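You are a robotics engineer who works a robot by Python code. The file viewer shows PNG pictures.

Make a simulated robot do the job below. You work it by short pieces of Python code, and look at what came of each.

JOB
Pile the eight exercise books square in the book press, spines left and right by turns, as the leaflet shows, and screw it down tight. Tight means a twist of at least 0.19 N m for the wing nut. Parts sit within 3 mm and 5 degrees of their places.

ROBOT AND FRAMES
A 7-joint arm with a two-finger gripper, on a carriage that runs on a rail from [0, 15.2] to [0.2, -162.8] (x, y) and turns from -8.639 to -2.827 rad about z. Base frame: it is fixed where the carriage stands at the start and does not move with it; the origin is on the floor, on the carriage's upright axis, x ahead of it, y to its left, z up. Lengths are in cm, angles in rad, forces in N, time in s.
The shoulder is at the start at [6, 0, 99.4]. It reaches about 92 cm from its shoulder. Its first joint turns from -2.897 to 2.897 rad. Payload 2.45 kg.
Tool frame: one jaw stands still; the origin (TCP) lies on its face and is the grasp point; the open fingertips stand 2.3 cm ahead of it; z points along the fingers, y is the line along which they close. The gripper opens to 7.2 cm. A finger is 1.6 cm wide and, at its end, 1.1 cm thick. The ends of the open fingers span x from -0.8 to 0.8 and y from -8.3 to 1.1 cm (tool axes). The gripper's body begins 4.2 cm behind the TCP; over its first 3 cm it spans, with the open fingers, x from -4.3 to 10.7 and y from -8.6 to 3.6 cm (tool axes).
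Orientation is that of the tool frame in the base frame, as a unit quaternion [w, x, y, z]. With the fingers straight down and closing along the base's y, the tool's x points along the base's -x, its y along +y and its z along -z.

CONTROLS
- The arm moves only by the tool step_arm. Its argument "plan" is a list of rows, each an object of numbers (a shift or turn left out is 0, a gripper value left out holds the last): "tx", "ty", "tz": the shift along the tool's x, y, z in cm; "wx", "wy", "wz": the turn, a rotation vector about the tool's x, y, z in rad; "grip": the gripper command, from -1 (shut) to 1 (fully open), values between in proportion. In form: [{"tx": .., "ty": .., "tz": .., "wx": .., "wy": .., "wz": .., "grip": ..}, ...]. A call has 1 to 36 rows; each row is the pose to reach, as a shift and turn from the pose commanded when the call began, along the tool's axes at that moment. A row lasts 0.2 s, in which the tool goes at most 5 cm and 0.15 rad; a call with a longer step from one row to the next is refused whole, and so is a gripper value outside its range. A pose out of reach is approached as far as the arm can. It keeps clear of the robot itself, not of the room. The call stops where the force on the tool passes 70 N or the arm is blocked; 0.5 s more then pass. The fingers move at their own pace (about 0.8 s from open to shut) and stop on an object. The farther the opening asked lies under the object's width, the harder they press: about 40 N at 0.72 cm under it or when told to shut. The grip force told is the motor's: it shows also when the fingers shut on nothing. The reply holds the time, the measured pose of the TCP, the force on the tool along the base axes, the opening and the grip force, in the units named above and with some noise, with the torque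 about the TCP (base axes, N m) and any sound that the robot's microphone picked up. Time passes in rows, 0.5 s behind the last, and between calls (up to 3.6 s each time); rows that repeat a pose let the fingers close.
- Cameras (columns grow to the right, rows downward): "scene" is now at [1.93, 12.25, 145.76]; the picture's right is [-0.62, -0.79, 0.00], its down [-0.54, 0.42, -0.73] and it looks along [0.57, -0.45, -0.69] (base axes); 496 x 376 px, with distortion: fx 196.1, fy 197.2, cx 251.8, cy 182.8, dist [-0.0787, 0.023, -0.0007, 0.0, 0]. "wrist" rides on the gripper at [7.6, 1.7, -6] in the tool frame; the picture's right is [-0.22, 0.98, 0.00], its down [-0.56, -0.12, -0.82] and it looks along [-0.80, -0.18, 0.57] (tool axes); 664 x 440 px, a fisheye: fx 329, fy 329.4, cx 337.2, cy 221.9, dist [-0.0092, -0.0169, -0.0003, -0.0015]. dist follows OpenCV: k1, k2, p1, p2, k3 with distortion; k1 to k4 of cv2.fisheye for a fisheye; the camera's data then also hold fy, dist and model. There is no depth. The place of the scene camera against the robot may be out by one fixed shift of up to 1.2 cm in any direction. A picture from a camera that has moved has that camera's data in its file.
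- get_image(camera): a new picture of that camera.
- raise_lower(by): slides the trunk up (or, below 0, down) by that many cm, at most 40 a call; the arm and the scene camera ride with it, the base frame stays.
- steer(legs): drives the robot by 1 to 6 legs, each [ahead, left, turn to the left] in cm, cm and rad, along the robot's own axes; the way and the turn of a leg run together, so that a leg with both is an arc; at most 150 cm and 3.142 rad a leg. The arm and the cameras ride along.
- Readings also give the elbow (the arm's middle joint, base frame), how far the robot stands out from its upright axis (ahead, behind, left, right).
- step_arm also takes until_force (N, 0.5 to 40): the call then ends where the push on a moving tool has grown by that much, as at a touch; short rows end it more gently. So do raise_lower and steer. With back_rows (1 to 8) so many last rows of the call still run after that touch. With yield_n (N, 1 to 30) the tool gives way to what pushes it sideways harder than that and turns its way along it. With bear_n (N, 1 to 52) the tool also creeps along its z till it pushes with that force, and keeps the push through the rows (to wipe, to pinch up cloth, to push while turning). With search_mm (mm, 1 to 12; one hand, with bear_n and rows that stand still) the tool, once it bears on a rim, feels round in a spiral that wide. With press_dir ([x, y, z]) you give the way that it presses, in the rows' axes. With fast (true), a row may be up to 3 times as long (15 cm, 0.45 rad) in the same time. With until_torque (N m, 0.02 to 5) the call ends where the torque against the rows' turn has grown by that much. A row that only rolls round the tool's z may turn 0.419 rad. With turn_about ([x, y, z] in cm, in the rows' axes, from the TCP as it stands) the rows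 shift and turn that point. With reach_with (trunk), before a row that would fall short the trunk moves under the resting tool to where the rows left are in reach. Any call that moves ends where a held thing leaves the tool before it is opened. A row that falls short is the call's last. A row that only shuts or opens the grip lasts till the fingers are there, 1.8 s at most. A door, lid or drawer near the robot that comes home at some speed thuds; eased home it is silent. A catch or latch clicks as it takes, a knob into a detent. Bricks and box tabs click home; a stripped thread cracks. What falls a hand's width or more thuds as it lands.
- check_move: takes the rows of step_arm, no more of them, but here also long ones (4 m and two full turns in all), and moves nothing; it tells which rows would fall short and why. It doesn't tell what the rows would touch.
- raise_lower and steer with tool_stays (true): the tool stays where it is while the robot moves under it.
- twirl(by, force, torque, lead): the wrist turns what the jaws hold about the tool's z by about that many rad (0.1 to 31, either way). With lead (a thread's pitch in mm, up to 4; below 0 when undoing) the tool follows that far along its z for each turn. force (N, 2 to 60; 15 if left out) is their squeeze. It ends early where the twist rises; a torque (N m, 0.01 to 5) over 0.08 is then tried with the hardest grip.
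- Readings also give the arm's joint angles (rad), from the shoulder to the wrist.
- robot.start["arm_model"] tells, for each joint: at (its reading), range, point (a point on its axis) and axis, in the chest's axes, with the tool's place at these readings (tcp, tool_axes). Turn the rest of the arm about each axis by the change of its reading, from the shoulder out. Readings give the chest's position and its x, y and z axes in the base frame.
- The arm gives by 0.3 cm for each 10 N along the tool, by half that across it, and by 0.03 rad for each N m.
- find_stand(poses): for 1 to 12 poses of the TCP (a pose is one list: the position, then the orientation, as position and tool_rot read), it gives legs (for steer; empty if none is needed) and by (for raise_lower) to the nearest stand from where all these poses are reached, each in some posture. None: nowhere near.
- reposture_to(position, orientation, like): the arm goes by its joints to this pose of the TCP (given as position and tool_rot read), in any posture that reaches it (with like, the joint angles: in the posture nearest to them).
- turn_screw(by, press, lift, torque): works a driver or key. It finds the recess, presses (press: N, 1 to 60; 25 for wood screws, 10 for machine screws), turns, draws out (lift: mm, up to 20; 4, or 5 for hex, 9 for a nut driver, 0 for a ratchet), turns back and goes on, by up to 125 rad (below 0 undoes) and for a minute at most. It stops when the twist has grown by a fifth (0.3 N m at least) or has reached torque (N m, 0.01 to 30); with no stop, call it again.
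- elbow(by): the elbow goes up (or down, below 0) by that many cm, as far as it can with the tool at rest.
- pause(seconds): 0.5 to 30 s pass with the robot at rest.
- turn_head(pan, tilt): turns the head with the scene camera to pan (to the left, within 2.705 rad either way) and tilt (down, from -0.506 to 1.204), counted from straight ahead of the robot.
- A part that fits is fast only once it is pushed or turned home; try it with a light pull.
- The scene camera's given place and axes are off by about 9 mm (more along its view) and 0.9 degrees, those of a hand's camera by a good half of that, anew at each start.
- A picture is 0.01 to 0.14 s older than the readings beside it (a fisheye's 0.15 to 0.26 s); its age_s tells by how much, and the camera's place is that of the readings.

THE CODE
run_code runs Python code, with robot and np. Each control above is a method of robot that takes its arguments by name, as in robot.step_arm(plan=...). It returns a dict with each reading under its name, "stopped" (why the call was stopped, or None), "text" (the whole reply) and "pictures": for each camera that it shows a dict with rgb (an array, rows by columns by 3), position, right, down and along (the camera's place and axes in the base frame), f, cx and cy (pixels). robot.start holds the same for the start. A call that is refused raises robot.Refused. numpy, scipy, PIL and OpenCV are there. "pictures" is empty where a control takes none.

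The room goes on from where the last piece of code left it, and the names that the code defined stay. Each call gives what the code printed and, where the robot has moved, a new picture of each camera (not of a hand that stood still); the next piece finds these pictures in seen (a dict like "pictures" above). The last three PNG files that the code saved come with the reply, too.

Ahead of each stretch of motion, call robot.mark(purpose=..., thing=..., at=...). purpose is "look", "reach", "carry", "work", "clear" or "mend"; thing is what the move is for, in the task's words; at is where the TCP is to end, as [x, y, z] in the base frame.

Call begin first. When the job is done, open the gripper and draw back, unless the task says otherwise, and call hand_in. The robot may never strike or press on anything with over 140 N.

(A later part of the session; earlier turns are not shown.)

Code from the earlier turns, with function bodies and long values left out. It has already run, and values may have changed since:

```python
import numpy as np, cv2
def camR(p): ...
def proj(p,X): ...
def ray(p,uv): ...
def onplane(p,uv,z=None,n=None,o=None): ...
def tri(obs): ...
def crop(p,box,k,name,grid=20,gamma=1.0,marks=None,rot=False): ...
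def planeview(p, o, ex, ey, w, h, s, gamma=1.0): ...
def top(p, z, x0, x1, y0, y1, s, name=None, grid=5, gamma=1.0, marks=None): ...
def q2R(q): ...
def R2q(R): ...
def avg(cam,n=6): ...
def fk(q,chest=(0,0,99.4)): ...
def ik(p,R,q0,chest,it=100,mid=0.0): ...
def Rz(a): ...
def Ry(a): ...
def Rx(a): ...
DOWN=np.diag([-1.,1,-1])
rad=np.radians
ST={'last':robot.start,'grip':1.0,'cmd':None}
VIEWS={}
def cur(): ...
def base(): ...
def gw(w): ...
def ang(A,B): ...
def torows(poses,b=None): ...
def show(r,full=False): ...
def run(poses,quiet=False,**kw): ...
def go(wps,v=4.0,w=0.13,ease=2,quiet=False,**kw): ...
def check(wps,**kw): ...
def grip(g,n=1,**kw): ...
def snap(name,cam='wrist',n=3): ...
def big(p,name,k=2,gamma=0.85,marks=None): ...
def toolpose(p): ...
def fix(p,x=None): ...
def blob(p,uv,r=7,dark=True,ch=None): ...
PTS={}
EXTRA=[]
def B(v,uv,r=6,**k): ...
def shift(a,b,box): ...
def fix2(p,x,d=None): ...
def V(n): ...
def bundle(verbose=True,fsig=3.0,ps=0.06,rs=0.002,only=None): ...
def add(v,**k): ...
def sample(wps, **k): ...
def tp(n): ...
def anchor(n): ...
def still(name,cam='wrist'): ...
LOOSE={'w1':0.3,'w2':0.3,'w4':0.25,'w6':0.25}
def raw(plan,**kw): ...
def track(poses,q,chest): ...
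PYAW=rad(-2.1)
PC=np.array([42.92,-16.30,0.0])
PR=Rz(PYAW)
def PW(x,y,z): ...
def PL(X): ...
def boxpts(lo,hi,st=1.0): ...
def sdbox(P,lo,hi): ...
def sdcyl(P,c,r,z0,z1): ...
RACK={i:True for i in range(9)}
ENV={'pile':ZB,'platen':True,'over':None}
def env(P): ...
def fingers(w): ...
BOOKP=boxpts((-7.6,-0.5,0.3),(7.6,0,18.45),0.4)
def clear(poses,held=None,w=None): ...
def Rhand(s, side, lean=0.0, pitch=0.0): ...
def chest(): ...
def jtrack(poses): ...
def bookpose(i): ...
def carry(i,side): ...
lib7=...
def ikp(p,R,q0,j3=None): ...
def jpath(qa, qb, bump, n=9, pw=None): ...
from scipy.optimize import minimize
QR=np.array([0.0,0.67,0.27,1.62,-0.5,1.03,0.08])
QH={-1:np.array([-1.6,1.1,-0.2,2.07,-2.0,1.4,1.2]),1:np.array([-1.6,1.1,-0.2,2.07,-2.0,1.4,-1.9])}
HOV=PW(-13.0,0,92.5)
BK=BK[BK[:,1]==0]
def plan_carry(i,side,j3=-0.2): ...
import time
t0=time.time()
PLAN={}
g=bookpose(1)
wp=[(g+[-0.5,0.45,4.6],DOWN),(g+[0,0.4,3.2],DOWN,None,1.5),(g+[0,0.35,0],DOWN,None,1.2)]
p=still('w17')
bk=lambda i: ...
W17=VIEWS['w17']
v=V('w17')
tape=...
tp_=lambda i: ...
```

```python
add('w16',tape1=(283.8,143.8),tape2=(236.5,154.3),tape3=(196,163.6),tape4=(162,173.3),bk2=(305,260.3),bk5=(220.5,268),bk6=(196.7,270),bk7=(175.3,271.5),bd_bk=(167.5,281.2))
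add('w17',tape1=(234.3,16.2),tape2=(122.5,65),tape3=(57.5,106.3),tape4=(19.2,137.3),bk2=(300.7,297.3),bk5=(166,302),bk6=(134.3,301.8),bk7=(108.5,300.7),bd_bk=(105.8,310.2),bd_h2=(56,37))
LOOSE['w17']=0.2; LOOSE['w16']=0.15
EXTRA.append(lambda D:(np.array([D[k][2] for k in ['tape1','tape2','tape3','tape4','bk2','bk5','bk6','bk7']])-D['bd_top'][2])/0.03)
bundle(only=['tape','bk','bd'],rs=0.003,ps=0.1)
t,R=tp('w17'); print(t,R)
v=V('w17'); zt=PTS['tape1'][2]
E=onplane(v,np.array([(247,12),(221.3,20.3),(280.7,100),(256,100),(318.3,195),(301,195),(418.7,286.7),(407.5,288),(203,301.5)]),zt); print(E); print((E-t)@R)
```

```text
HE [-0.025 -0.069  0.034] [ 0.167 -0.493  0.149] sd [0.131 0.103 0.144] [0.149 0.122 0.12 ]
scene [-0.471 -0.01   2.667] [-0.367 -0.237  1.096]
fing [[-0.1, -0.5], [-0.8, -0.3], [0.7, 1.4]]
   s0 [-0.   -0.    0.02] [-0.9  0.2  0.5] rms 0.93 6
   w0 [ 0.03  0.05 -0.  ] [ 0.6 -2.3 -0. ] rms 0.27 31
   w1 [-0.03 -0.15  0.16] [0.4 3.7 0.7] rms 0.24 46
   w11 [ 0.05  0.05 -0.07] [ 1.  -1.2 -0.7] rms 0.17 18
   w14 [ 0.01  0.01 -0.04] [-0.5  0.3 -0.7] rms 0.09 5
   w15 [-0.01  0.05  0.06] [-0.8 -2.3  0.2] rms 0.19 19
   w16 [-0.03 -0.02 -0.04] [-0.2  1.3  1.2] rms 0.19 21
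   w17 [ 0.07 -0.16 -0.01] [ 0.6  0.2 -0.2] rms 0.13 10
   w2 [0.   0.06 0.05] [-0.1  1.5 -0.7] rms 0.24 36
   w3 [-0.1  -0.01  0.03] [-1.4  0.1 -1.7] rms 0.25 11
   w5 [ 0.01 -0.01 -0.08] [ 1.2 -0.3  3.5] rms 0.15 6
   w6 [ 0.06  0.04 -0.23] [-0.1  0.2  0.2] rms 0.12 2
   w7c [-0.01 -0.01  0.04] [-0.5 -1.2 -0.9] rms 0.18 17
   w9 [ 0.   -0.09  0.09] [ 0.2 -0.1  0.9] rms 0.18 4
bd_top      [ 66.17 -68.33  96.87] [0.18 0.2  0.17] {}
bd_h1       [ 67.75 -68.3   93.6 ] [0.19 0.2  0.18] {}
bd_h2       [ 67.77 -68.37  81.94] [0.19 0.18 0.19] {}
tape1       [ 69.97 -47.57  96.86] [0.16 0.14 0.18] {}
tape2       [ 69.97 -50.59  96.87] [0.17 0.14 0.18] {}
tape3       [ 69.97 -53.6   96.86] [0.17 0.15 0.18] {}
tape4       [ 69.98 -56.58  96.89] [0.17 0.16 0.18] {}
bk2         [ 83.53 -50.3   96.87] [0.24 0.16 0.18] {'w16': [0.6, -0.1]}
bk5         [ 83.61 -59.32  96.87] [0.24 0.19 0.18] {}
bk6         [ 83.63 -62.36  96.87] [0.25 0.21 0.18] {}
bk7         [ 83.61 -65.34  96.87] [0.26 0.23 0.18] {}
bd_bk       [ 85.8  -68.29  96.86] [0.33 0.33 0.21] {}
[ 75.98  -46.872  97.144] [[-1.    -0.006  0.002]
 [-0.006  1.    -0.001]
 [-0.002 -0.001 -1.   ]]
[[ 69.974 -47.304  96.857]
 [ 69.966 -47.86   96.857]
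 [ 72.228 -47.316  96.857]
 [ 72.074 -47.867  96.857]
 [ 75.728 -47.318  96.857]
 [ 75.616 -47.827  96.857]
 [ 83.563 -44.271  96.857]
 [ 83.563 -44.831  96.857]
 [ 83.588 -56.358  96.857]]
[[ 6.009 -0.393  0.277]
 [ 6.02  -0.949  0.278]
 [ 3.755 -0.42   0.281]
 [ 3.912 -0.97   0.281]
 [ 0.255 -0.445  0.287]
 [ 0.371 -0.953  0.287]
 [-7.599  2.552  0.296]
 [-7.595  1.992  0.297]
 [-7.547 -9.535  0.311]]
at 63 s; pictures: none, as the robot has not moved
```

```python
def bookpose(i): return np.array([76.02,-44.29-3.012*i,97.17])
t,R=anchor('w17')
r=run([(t+[0.02,-0.38,0],DOWN,-1.0)]*1+[(t+[0.02,-0.38,0],DOWN,-1.0)]*2)
p=snap('w18'); big(p,'a.png',gamma=0.7)
RACK[1]=False
def carry_wp(i,side,hov=None):
    g=base()[0]; a=bookpose(i)+[-17.5,0,6.5]; hov=HOV if hov is None else hov
    qa=ikp(a,DOWN,QR,0.27); qb=ikp(hov,Rhand(1,side),QH[side],-0.2)
    wp=[(g+[0,0,1.2],DOWN,None,1.0),(a,DOWN,None,3.5)]+jpath(qa,qb,PLAN[side])
    wp[-1]=(hov,Rhand(1,side))
    return wp
wp=carry_wp(1,1); clear(sample(wp),BOOKP,0.5); rr=check(wp); print({k:v for k,v in rr.items() if k!='text'})
```

```text
t 63.6 p [75.97, -47.16, 97.28] q [0.003, 0.001, 1.0, 0.001] F [0.0, -0.5, 0.7] T [-0.03, -0.01, 0.02] w 0.57 gf 38.8 J [-0.06  1.15  0.2   0.76 -0.62  1.46 -0.21]
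  >> mean force: [-0.3, -0.43, 0.02]
  >> joints allow a turn about the tool's z of: [3.665, -2.967]
42 rows; clearances {('hand', 'leaflet'): (2.2, 0), ('fing', 'books'): (1.05, 0), ('held', 'table'): (0.95, 0), ('held', 'books'): (2.35, 6), ('held', 'nuts'): (1.98, 3), ('held', 'stud'): (2.82, 41)}
every row is in reach
{'stopped': None, 'every row is in reach': '', 'pictures': {}}
at 64 s; pictures: scene, wrist, a.png
```

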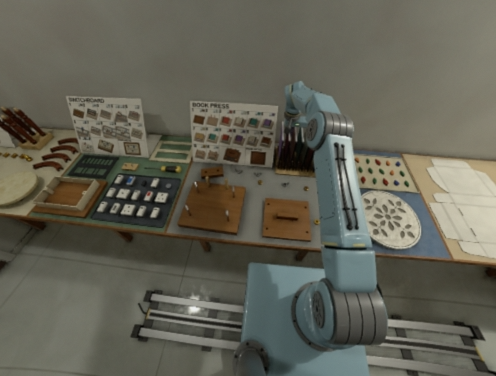

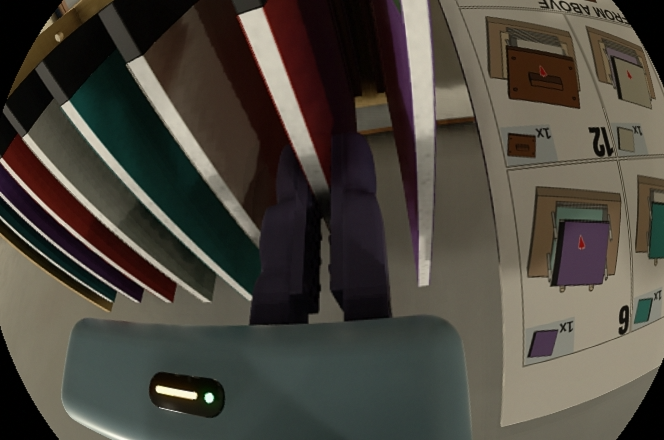

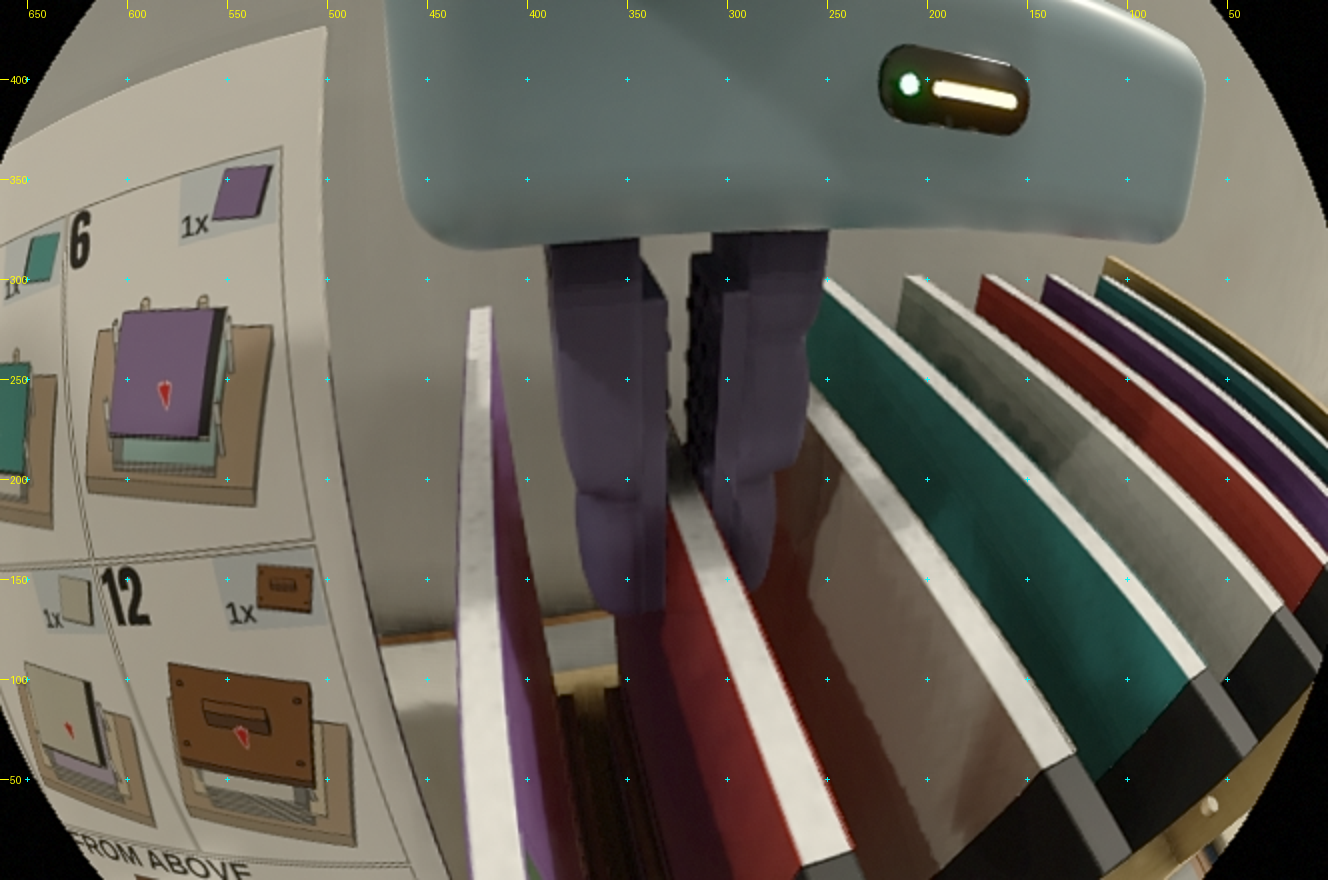

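```python
robot.mark(purpose='carry',thing='first red exercise book',at=PW(-12.8,0,81.4).tolist())
def pull_out(i):
    g=base()[0]; a=bookpose(i)+[-17.5,0,6.5]
    r=go([(g+[0,0,2.5],DOWN,None,1.2),(g+[-1.5,0,4.8],DOWN,None,2.0),(a,DOWN,None,3.5)])
    return r
def swing(side,hov,Rend=None):
    a,Ra=base(); Rend=Rhand(1,side) if Rend is None else Rend
    qa=ikp(a,Ra,ST['last']['joint angles']); qb=ikp(hov,Rend,QH[side],-0.2)
    wp=jpath(qa,qb,PLAN[side]); wp[-1]=(hov,Rend)
    return wp
r=pull_out(1)
assert r['gripper_width']>0.4 and not r['stopped']
p=snap('w19')
wp=swing(1,HOV); ps=sample(wp,w=0.14); clear(ps,BOOKP,0.5)
r=run(ps)
p=still('w20'); big(p,'a.png',gamma=0.7,marks=proj(V('w20'),list(PTS.values())))
s=snap('s2','scene'); crop(s,(130,130,330,300),6,'b.png',grid=20,gamma=0.8)
```

```text
t 66.2 p [58.53, -47.4, 103.66] q [0.0, 0.003, 1.0, 0.001] F [1.0, -0.1, -0.8] T [0.01, -0.02, 0.01] w 0.57 gf 38.8 J [ 0.04  0.63  0.29  1.69 -0.49  1.01  0.09]
  >> joints allow a turn about the tool's z of: [5.061, -3.491]
33 rows; clearances {('held', 'stud'): (2.82, 32)}
t 73.4 p [30.24, -15.55, 92.4] q [0.511, 0.51, 0.489, 0.49] F [0.0, -0.8, -0.6] T [-0.05, 0.09, 0.0] w 0.57 gf 39.0 J [-1.49  1.09 -0.08  2.05 -2.21  1.81 -2.14]
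  >> joints allow a turn about the tool's z of: [5.585, -1.047]
at 74 s; pictures: scene, wrist, a.png, b.png
```

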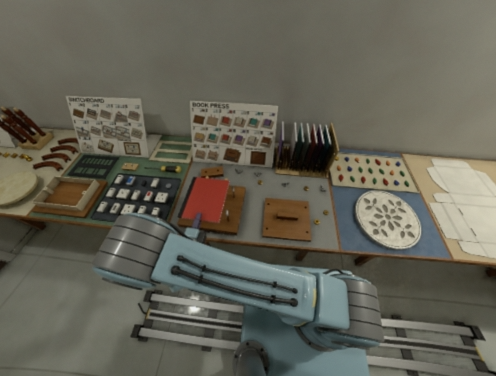

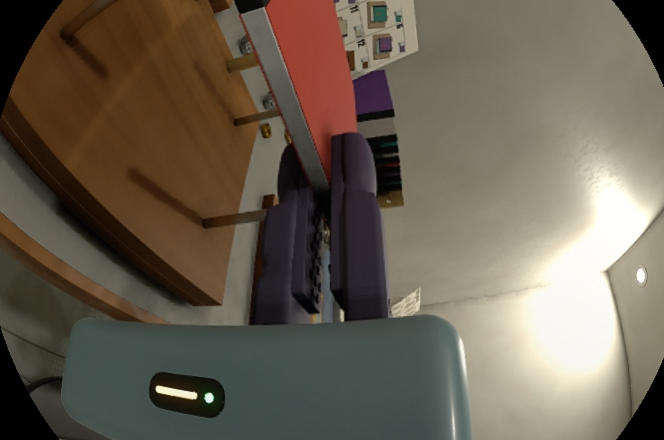

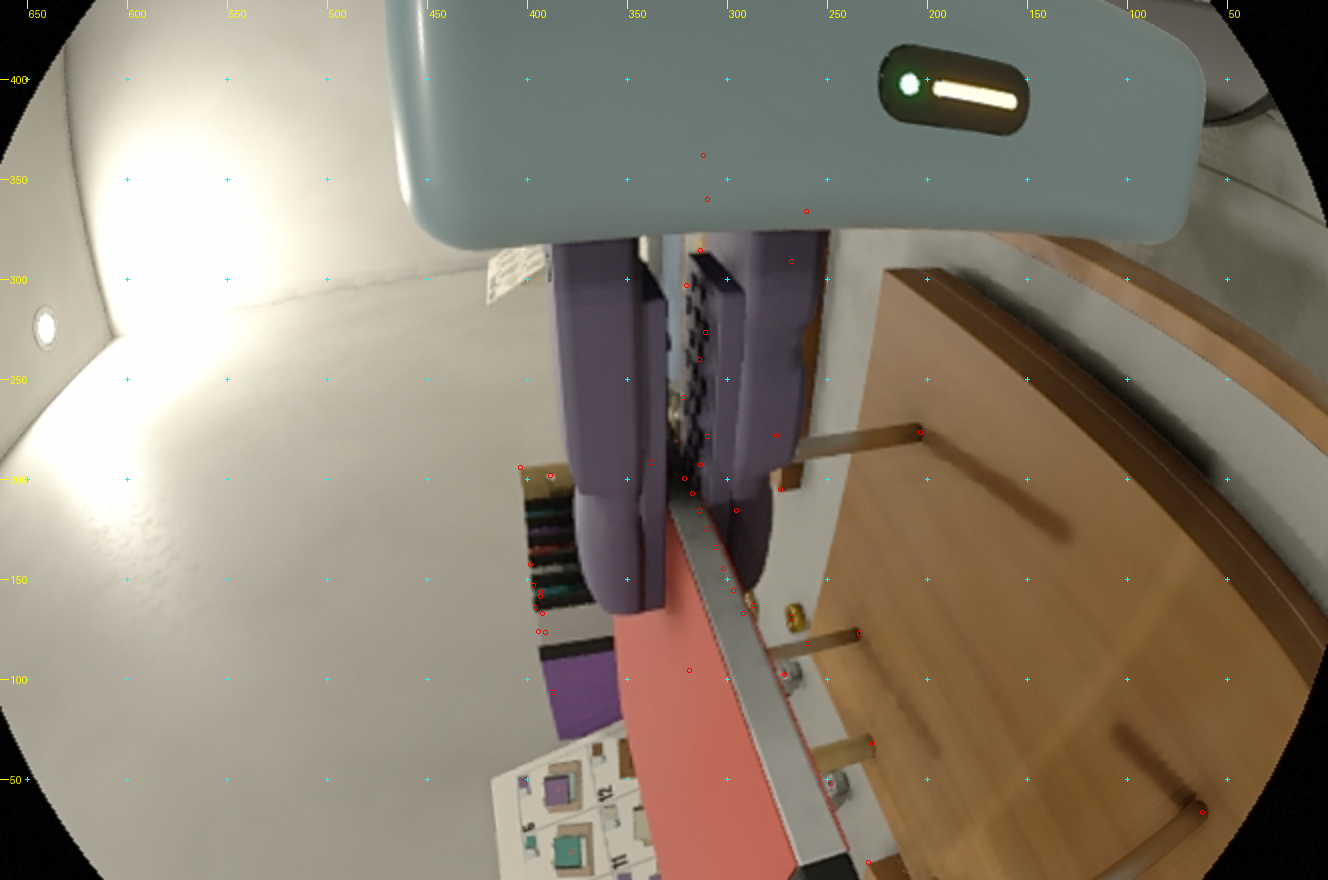

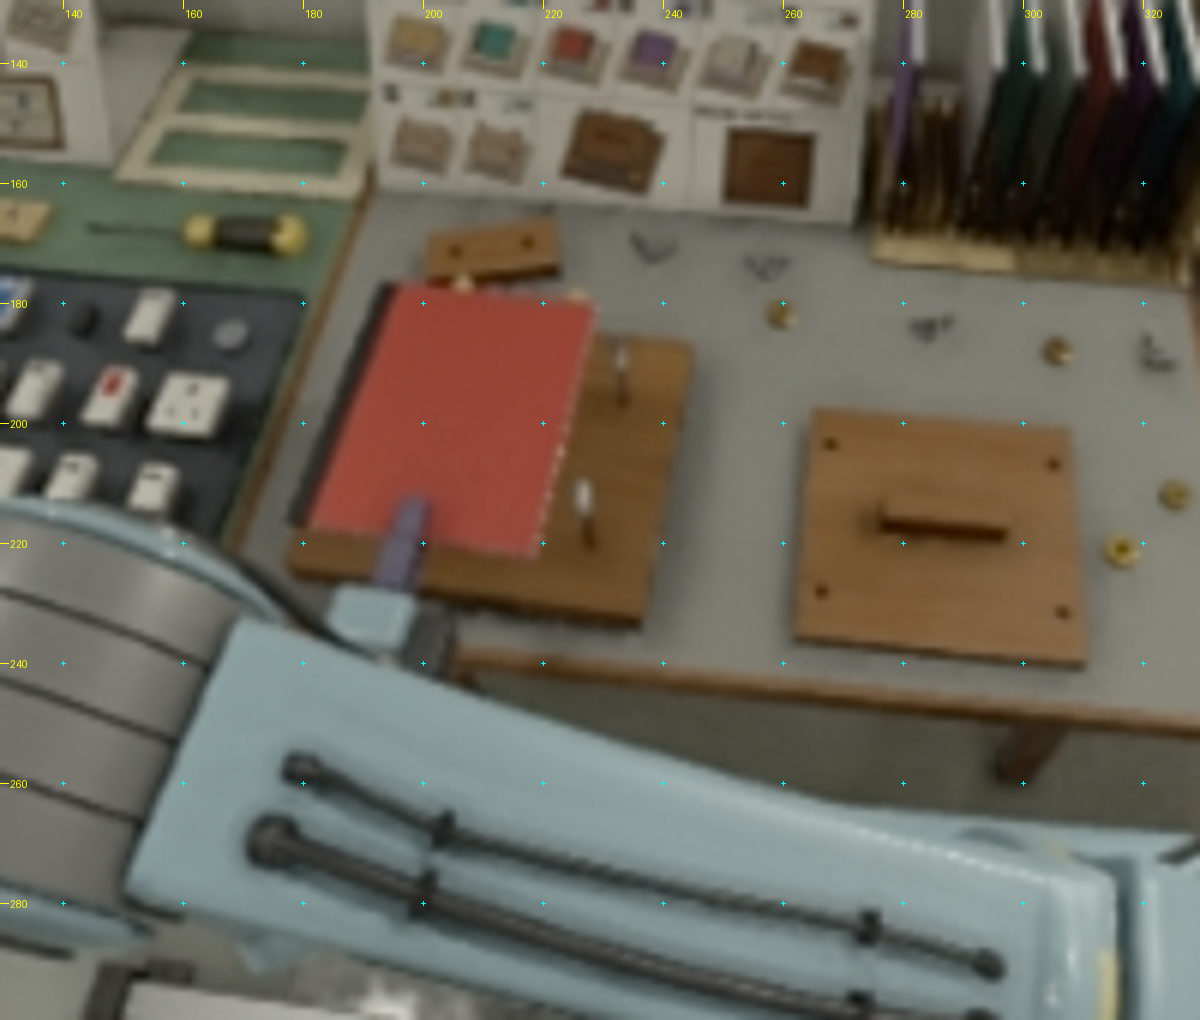

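```python
W20=VIEWS['w20']; m=proj(V('w20'),list(PTS.values()))
crop(W20,(40,0,290,150),6,'a.png',grid=10,gamma=0.6,marks=m)
crop(W20,(170,160,420,330),6,'b.png',grid=10,gamma=0.6,marks=m)
crop(W20,(230,0,430,160),7,'c.png',grid=10,gamma=0.6,marks=m)
```

```text
at 74 s; pictures: a.png, b.png, c.png
```

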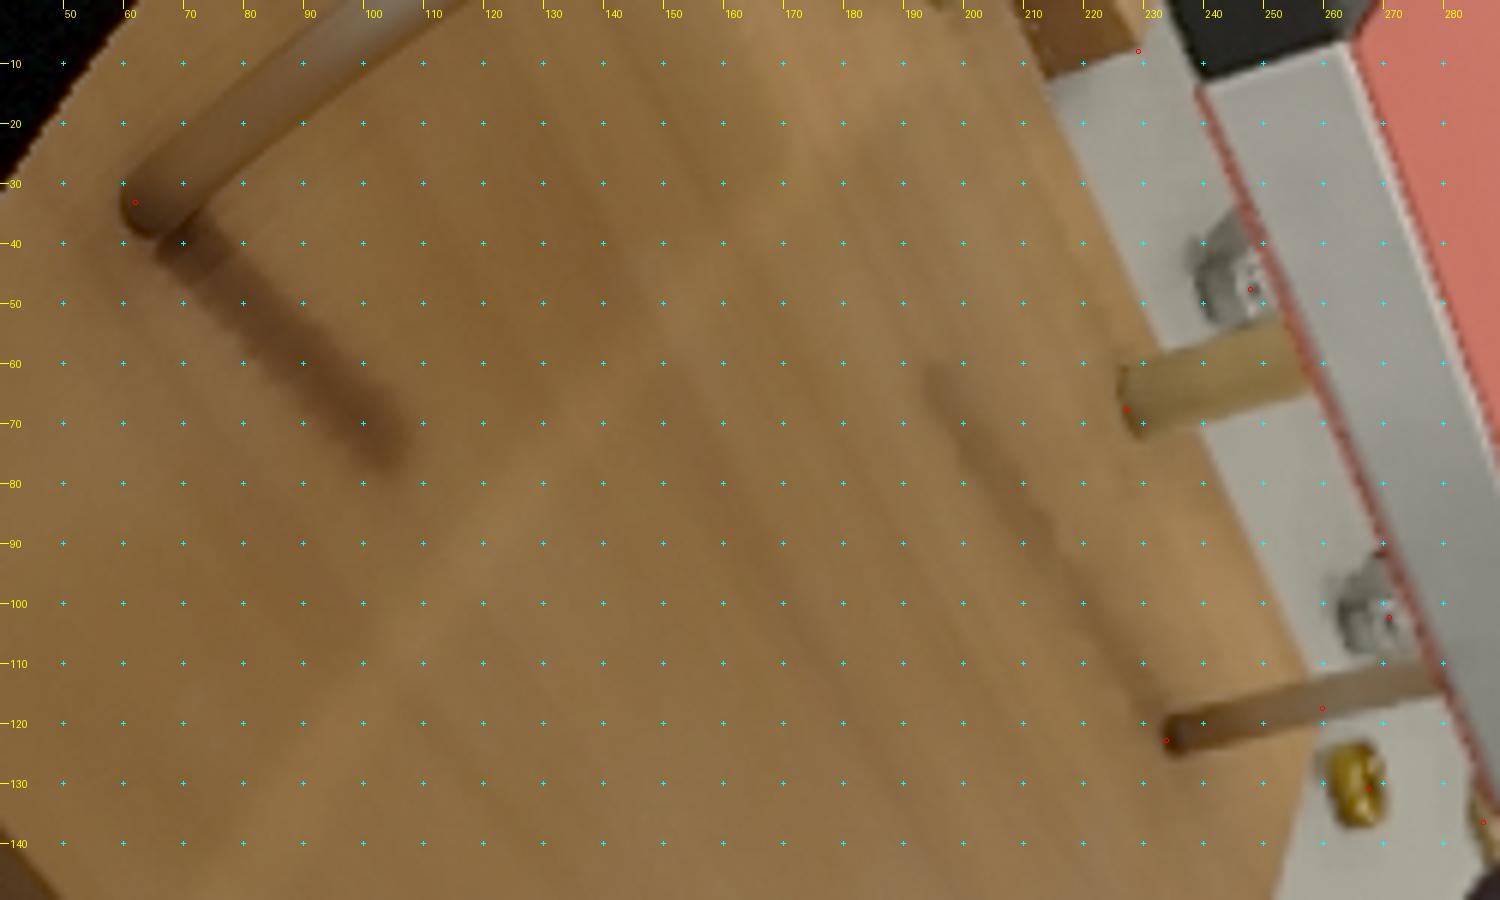

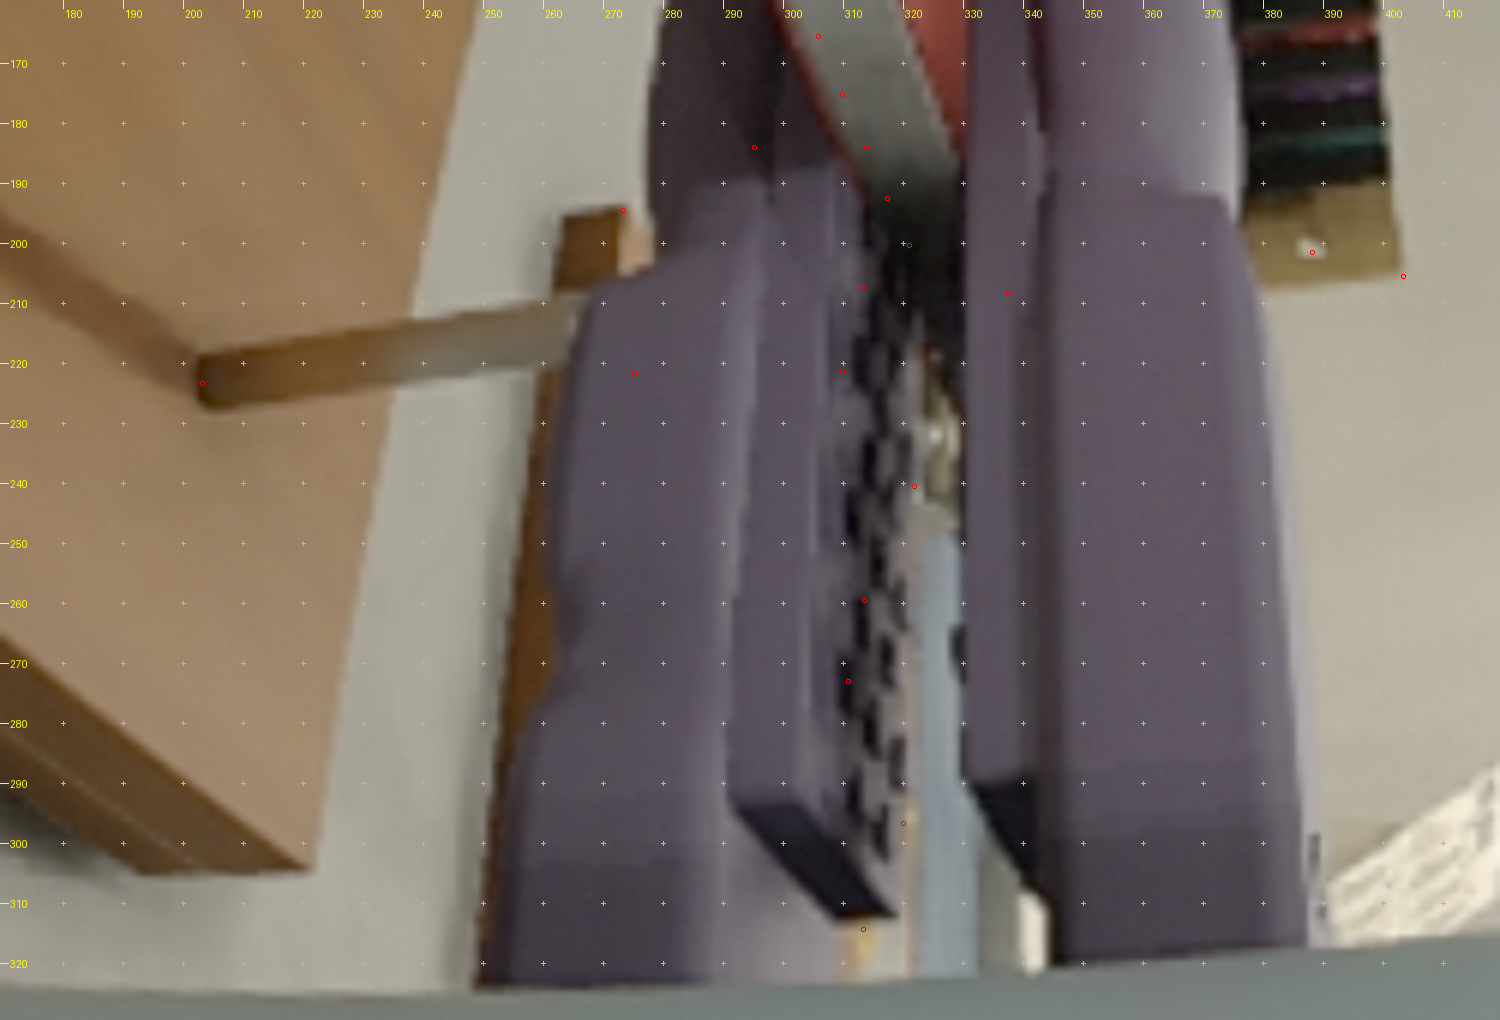

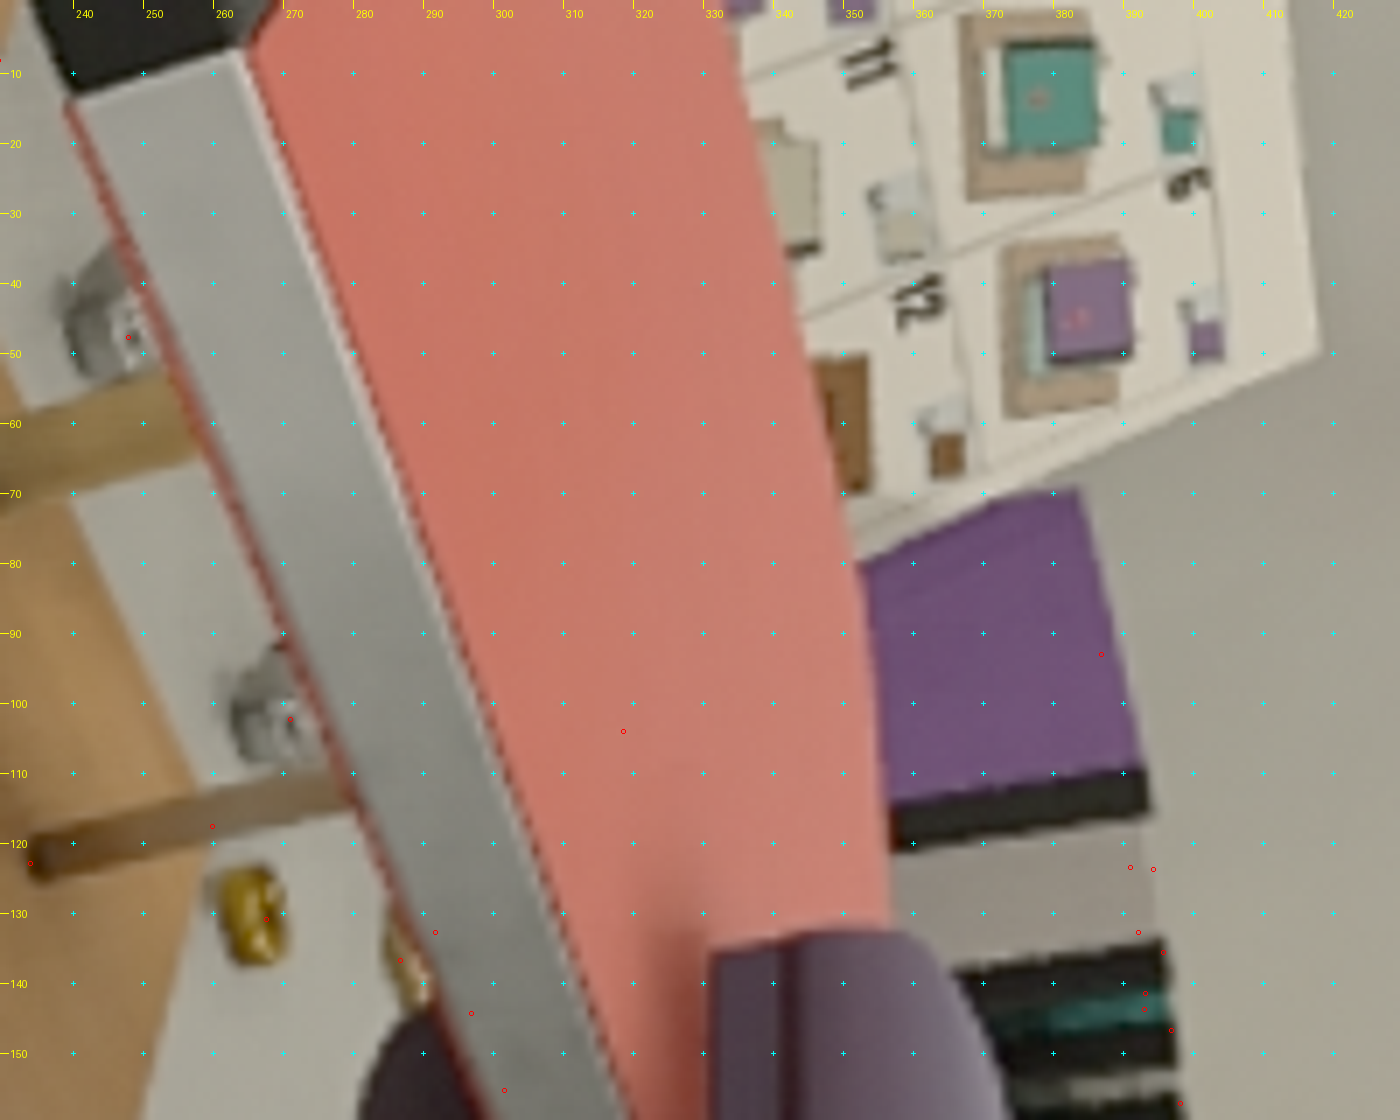

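```python
add('w20',stud_FL=(65.2,33.3),stud_FR=(204.2,223.2),stud_BR=(234.6,122),holeR=(228.5,66.3),bd_top=(403.3,205),bd_h1=(388,200.7),pl_BL=(272.7,193.8),w1=(267.3,130),base_FR=(221.8,304.5),blk_FR=(229,7),base_FRb=(192.3,305.2))
add('w0',base_FR=(460,115.3),base_FRb=(454.5,102.3))
LOOSE['w20']=0.15
bundle(only=['stud','top','base','hole'],rs=0.003,ps=0.1)
def refit_press():
    global PC,PYAW,PR
    S=np.array([PTS[k] for k in ['stud_FL','stud_FR','stud_BL','stud_BR']]); C=S.mean(0)
    ex=(S[2]+S[3]-S[0]-S[1]); ey=(S[0]+S[2]-S[1]-S[3])
    PYAW=(np.arctan2(ex[1],ex[0])*1+2*np.arctan2(-ey[0],ey[1]))/3; PC=np.array([C[0],C[1],0]); PR=Rz(PYAW)
    print('press',C,np.degrees(PYAW),np.linalg.norm(ex)/2,np.linalg.norm(ey)/2, 'holes',PL(PTS['holeL']),PL(PTS['holeR']),'FR',PL(PTS['base_FR']))
refit_press()
t,R=tp('w20'); print('tool in press',PL(t),PR.T@R)
v=V('w20')
def intool(v,n,uvs,axis,val):
    t,R=tp(n); X=onplane(v,np.array(uvs,float),n=R[:,axis],o=t+R[:,axis]*val); return (X-t)@R
print('near edge',intool(v,'w20',[(265,6),(239,13.3),(298.5,100),(274,100),(319,155)],2,0.4))
print('far edge',intool(v,'w20',[(333,0),(340.7,30),(347.3,60),(352.5,82)],2,18.5))
print('far side',intool(v,'w20',[(354.3,92),(355.7,110),(356.7,130)],0,-7.6))
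print('far edge y=0',intool(v,'w20',[(333,0),(340.7,30),(347.3,60),(352.5,82),(354.3,92),(355.7,110),(356.7,130)],1,0))
```

```text
HE [ 0.009 -0.079  0.011] [ 0.261 -0.574  0.193] sd [0.119 0.102 0.128] [0.106 0.092 0.103]
scene [-0.452 -0.033  2.643] [-0.389 -0.232  1.127]
fing [[0.0, -0.8], [-0.4, -0.8], [1.0, 0.8]]
   s0 [-0.   -0.    0.02] [-0.9  0.2  0.5] rms 0.92 6
   w0 [ 0.05  0.04 -0.02] [ 0.3 -1.7 -0.8] rms 0.26 33
   w1 [-0.05 -0.18  0.11] [0.  3.3 0.5] rms 0.24 46
   w11 [ 0.06  0.05 -0.06] [ 0.9 -1.4 -0.9] rms 0.18 18
   w14 [ 0.01  0.   -0.04] [-0.5  0.3 -0.8] rms 0.09 5
   w15 [-0.01  0.05  0.06] [-1.  -2.6  0. ] rms 0.19 19
   w16 [-0.02 -0.01 -0.01] [-0.2  0.8  0.8] rms 0.2 21
   w17 [ 0.09 -0.14  0.04] [0.7 0.2 0. ] rms 0.13 10
   w2 [-0.03  0.07  0.04] [-0.2  1.1 -0.9] rms 0.24 36
   w20 [-0.03  0.01 -0.05] [-1.9 -0.3  0. ] rms 0.25 11
   w3 [-0.1   0.01  0.04] [-1.7  0.3 -1.9] rms 0.26 11
   w5 [ 0.02 -0.01 -0.09] [ 1.5 -0.3  3.3] rms 0.16 6
   w6 [ 0.05  0.04 -0.22] [-0.1  0.2  0.3] rms 0.12 2
   w7c [-0.02 -0.03  0.04] [-0.2 -1.  -0.6] rms 0.19 17
   w9 [ 0.   -0.08  0.1 ] [ 0.1 -0.2  0.9] rms 0.19 4
holeL       [ 52.9  -12.61  80.93] [0.13 0.11 0.14] {}
holeR       [ 52.61 -20.95  80.93] [0.13 0.11 0.14] {}
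base_BR     [ 54.34 -29.29  80.92] [0.13 0.12 0.14] {}
stud_FL     [37.39 -7.95 80.94] [0.13 0.12 0.14] {}
stud_FR     [ 36.77 -24.41  80.93] [0.13 0.12 0.14] {}
stud_BL     [48.99 -8.28 80.93] [0.14 0.12 0.14] {}
stud_BR     [ 48.35 -24.83  80.93] [0.13 0.11 0.14] {}
top_FL      [37.36 -7.91 89.43] [0.17 0.17 0.19] {}
top_FR      [ 36.79 -24.4   89.31] [0.15 0.12 0.17] {}
top_BR      [ 48.35 -24.85  89.25] [0.12 0.11 0.13] {'w0': [0.4, 0.8]}
top_BL      [48.98 -8.37 89.18] [0.15 0.12 0.18] {'w1': [0.7, 0.7], 'w0': [-0.6, -0.6]}
base_FR     [ 31.96 -28.51  80.92] [0.13 0.12 0.14] {}
base_FRb    [ 31.93 -28.47  78.1 ] [0.13 0.13 0.15] {}
press [ 42.874 -16.366  80.934] -2.074789733181158 11.598734530238419 16.513637883374358 holes [ 9.884  4.119 80.934] [ 9.892 -4.226 80.931] FR [-10.468 -12.529  80.917]
tool in press [-12.629   0.405  92.536] [[ 0.003 -0.001  1.   ]
 [ 1.     0.002 -0.003]
 [-0.002  1.     0.001]]
near edge [[ 6.002 -0.067  0.4  ]
 [ 6.02  -0.615  0.4  ]
 [ 3.578 -0.073  0.4  ]
 [ 3.726 -0.627  0.4  ]
 [ 1.738 -0.051  0.4  ]]
far edge [[ 0.572 -0.023 18.5  ]
 [-2.058  0.    18.5  ]
 [-4.848 -0.033 18.5  ]
 [-7.06  -0.014 18.5  ]]
far side [[-7.6    0.007 17.701]
 [-7.6    0.001 15.064]
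 [-7.6   -0.04  12.578]]
far edge y=0 [[ 0.669  0.    18.163]
 [-2.059 -0.    18.503]
 [-4.603 -0.    18.019]
 [-6.934 -0.    18.29 ]
 [-7.668  0.    17.807]
 [-7.61   0.    15.078]
 [-7.242 -0.    12.141]]
at 74 s; pictures: none, as the robot has not moved
```

```python
ZB=80.93; ENV['pile']=ZB
anchor('w20'); H=Rhand(1,1)
wp=[(PW(-13.1,0.04,90.8),H,None,1.0),(PW(-13.1,0.04,83.5),H,None,0.5)]
r=go(wp,until_force=4)
p=still('w21'); m=proj(V('w21'),list(PTS.values()))
crop(p,(150,0,430,330),4,'a.png',grid=10,gamma=0.6,marks=m)
print(PL(toolpose(p)[0]))
```

```text
t 78.3 p [29.57, -16.08, 83.55] q [0.51, 0.51, 0.489, 0.49] F [-0.3, -0.4, -0.5] T [0.02, 0.07, 0.0] w 0.57 gf 38.8 J [-1.49  1.31 -0.06  1.92 -2.21  1.84 -2.06]
  >> joints allow a turn about the tool's z of: [5.411, -1.047]
[-13.112   0.024  83.507]
at 79 s; pictures: scene, wrist, a.png
```

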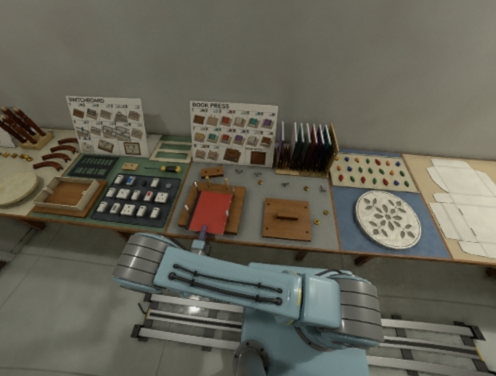

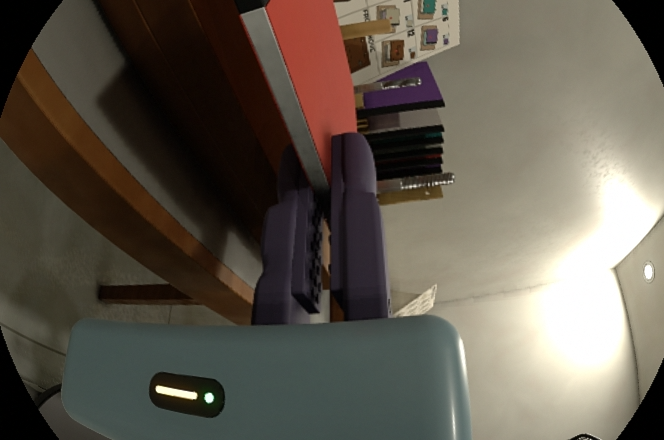

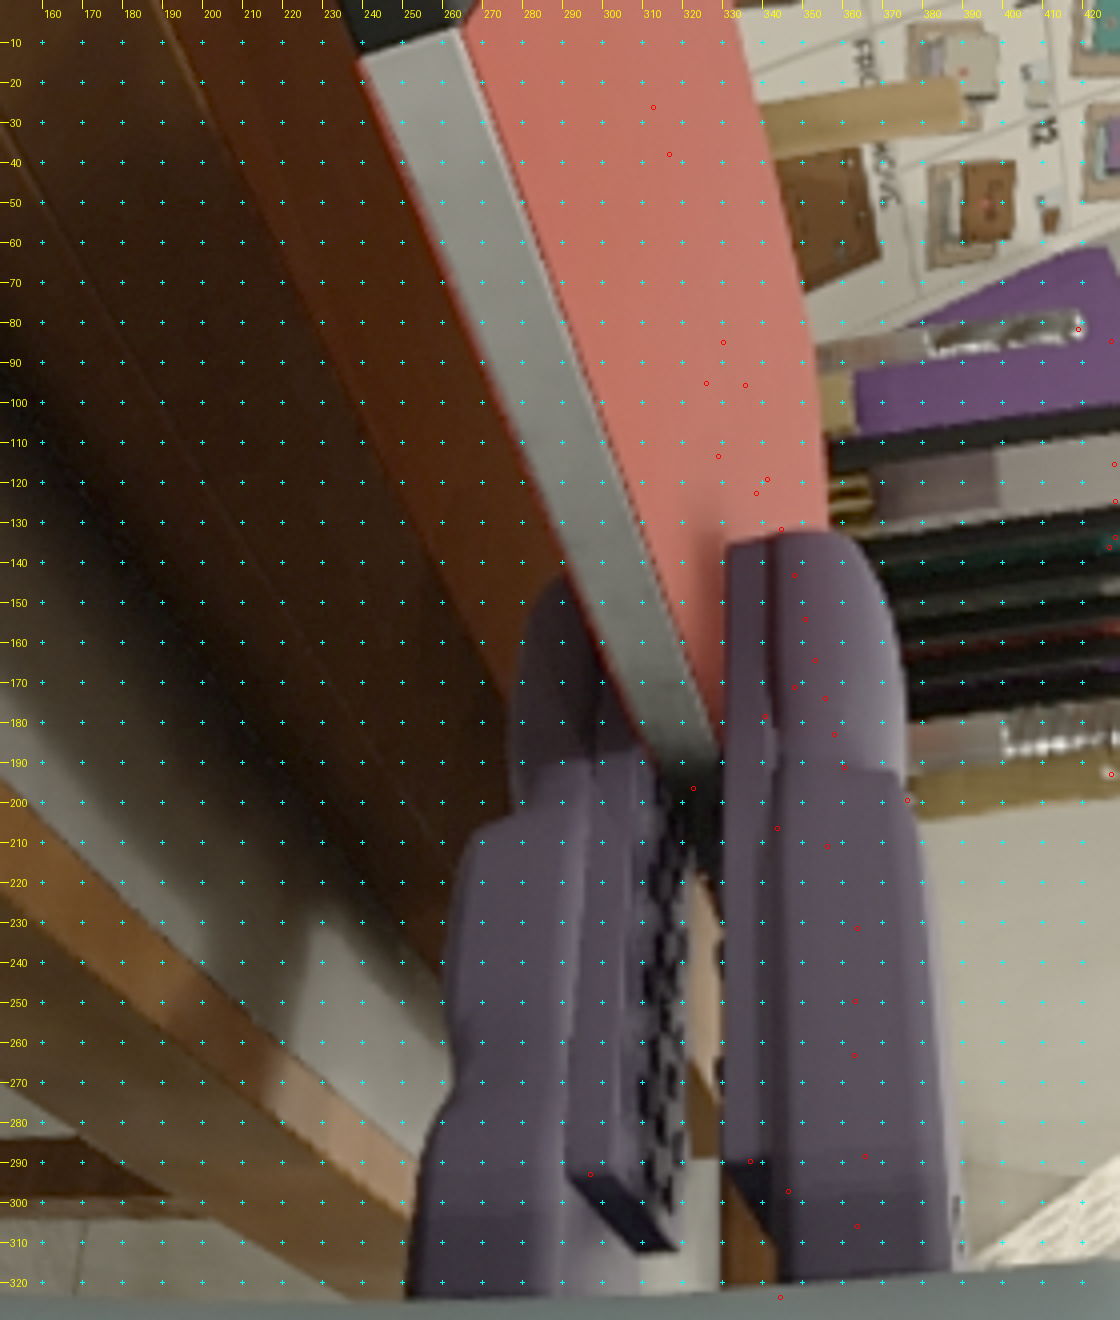

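```python
r=go([(PW(-13.1,0.04,82.0),H,None,0.5),(PW(-13.1,0.04,81.1),H,None,0.2)],until_force=3,ease=1)
p=still('w22'); m=proj(V('w22'),list(PTS.values()))
crop(p,(150,0,480,330),4,'a.png',grid=10,gamma=0.5,marks=m)
print(PL(toolpose(p)[0]),PL(p['tcp']), ST['last']['text'])
```

```text
t: 81.0
position: [29.69, -15.84, 81.54]
tool_rot: [0.511, 0.51, 0.488, 0.491]
wrist_force: [-1.6, 0.9, 1.6]
ft_torque: [-0.01, 0.07, 0.01]
gripper_width: 0.57
gripper_force: 38.8
joint angles: [-1.478, 1.361, -0.051, 1.868, -2.22, 1.854, -2.066]
elbow: [10.16, -15.87, 114.15]
joints allow a turn about the tool's z of: [5.411, -1.047]
trunk travel left (down, up): [-57.7, 1.3]
robot x, y, heading: [-0.39, -56.43, -0.001]
stands out: [32.1, 22.8, 92.5, 127.5]
chest position: [0.13, -56.32, 109.32]
chest axes: [[1.0, 0.0038, 0.0], [-0.0038, 1.0, 0.0], [0.0, 0.0, 1.0]]
head pan, tilt: [0.099, 0.951]
stopped in row 8: the force on the tool changed by as much as was asked; the commanded pose now lies on the row's line, as far along as the tool got
[-12.988  -0.001  81.465] [-13.194   0.048  81.54 ] t: 81.5
position: [29.69, -15.84, 81.54]
tool_rot: [0.511, 0.51, 0.488, 0.491]
wrist_force: [-0.5, 1.2, 0.1]
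mean force: [-0.13, 0.47, 0.27]
ft_torque: [-0.02, 0.05, 0.0]
gripper_width: 0.57
gripper_force: 39.0
joint angles: [-1.478, 1.361, -0.051, 1.868, -2.22, 1.854, -2.066]
elbow: [10.16, -15.87, 114.15]
trunk travel left (down, up): [-57.7, 1.3]
robot x, y, heading: [-0.39, -56.43, -0.001]
stands out: [32.1, 22.8, 92.5, 127.5]
chest position: [0.13, -56.32, 109.33]
chest axes: [[1.0, 0.0038, 0.0], [-0.0038, 1.0, 0.0], [0.0, 0.0, 1.0]]
head pan, tilt: [0.099, 0.951]
at 82 s; pictures: scene, wrist, a.png
```

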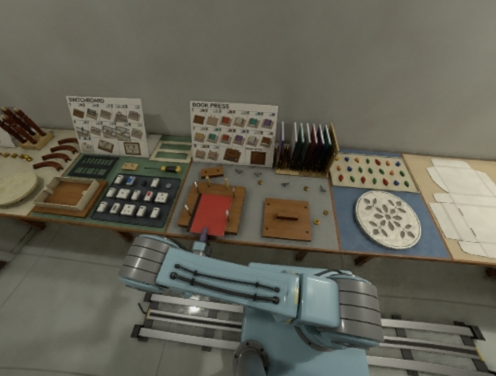

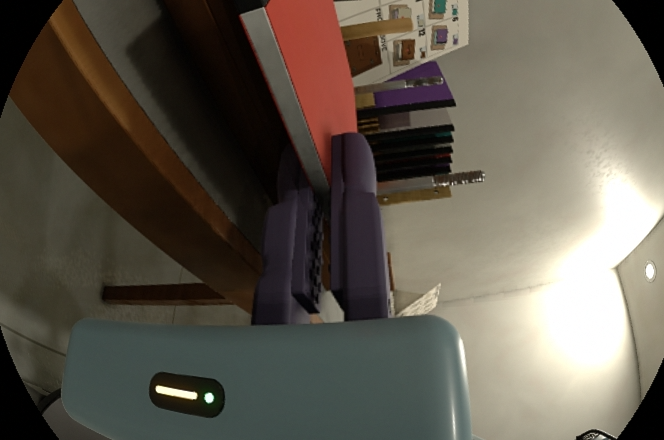

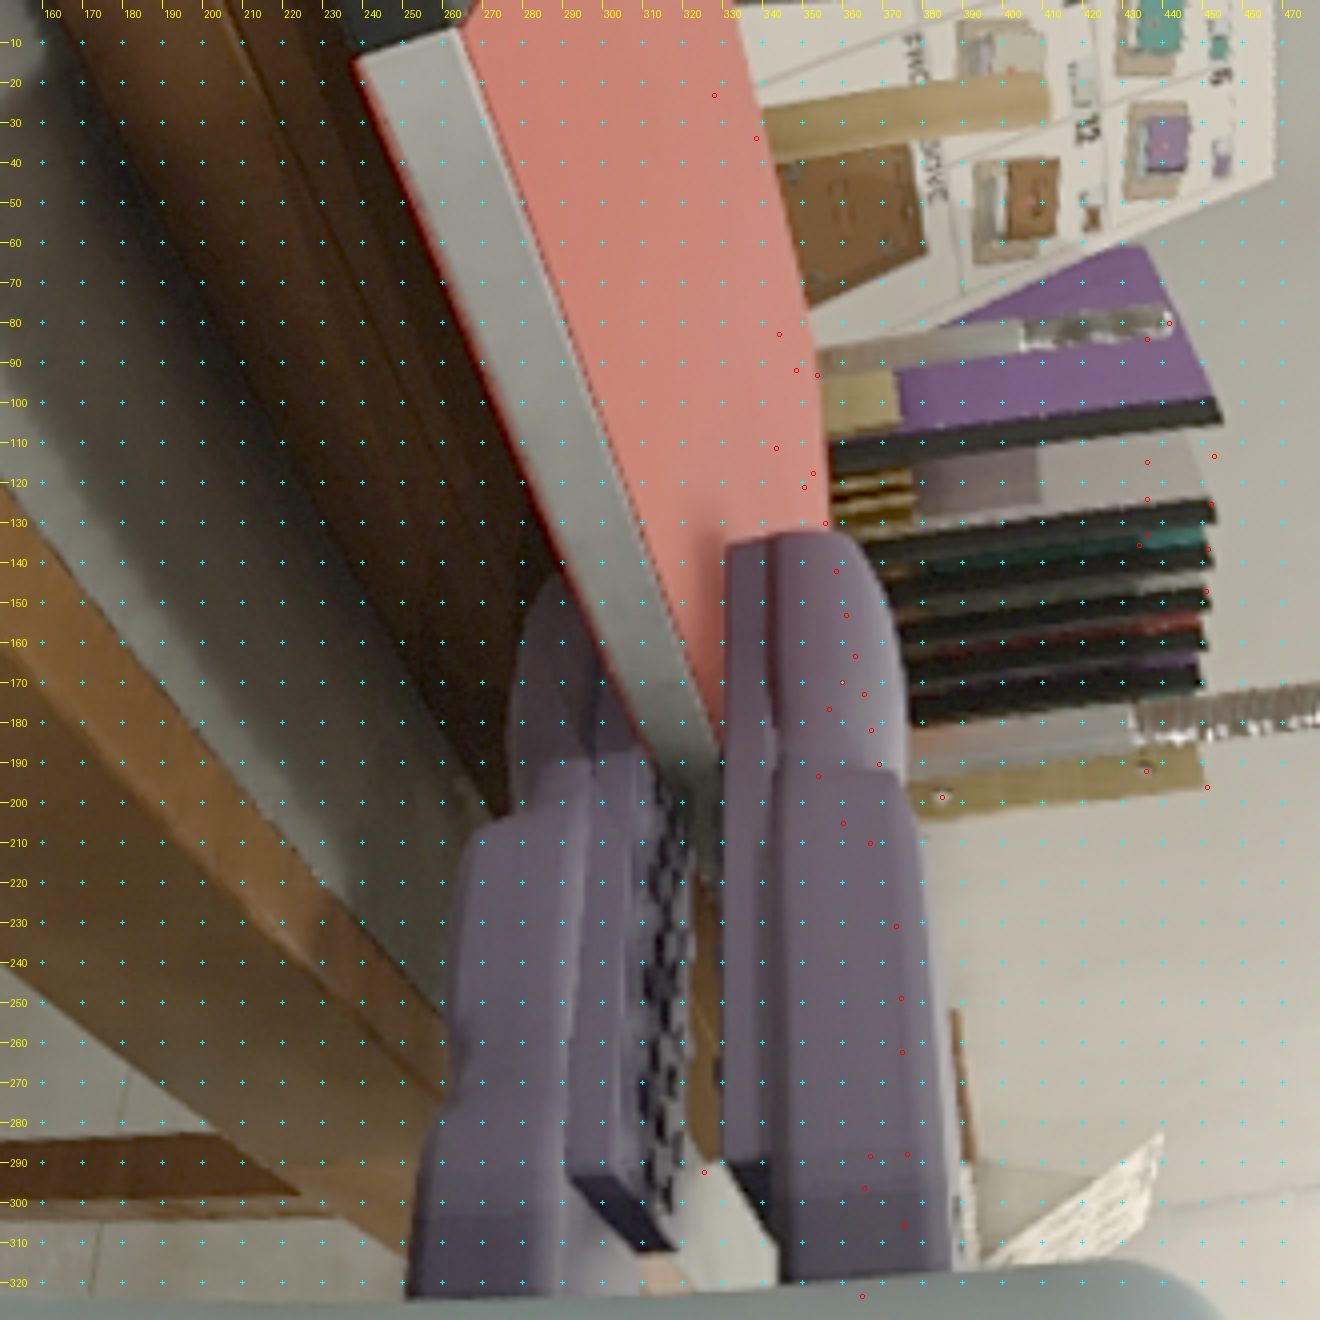

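```python
ST['cmd']=(PW(-13.1,0.03,81.5),cur()[1])
robot.mark(purpose='clear',thing='first red exercise book',at=PW(-15.9,0,83.8).tolist())
b,Rb=base()
r=run([(b,Rb,gw(1.3))])
HP=Rhand(1,1,pitch=rad(10)); print(HP)
r=go([(PW(-13.3,0.03,81.82),H,None,0.4),(PW(-16.0,0.03,81.85),H,None,1.2),(PW(-15.6,0.03,83.8),HP,None,1.0)],ease=1)
p=still('w23'); m=proj(V('w23'),list(PTS.values()))
crop(p,(150,0,480,330),4,'a.png',grid=10,gamma=0.5,marks=m)
print(PL(toolpose(p)[0]),PL(p['tcp']))
```

```text
t 82.1 p [29.69, -15.84, 81.58] q [0.509, 0.512, 0.487, 0.493] F [0.2, 0.4, 2.6] T [-0.05, -0.02, 0.01] w 1.32 gf 0.0 J [-1.48  1.36 -0.05  1.87 -2.22  1.85 -2.06]
  >> mean force: [-0.42, 0.39, 1.08]
  >> joints allow a turn about the tool's z of: [5.411, -1.047]
[[ 0.036  0.174  0.984]
 [ 0.999 -0.006 -0.036]
 [-0.     0.985 -0.174]]
t 84.0 p [27.07, -15.72, 83.86] q [0.459, 0.551, 0.532, 0.449] F [0.1, 0.2, 0.4] T [0.01, 0.02, 0.02] w 1.32 gf 0.0 J [-1.44  1.22  0.05  1.98 -2.19  1.74 -2.04]
  >> joints allow a turn about the tool's z of: [5.585, -1.047]
[-15.559   0.101  83.793] [-15.806   0.064  83.86 ]
at 84 s; pictures: scene, wrist, a.png
```

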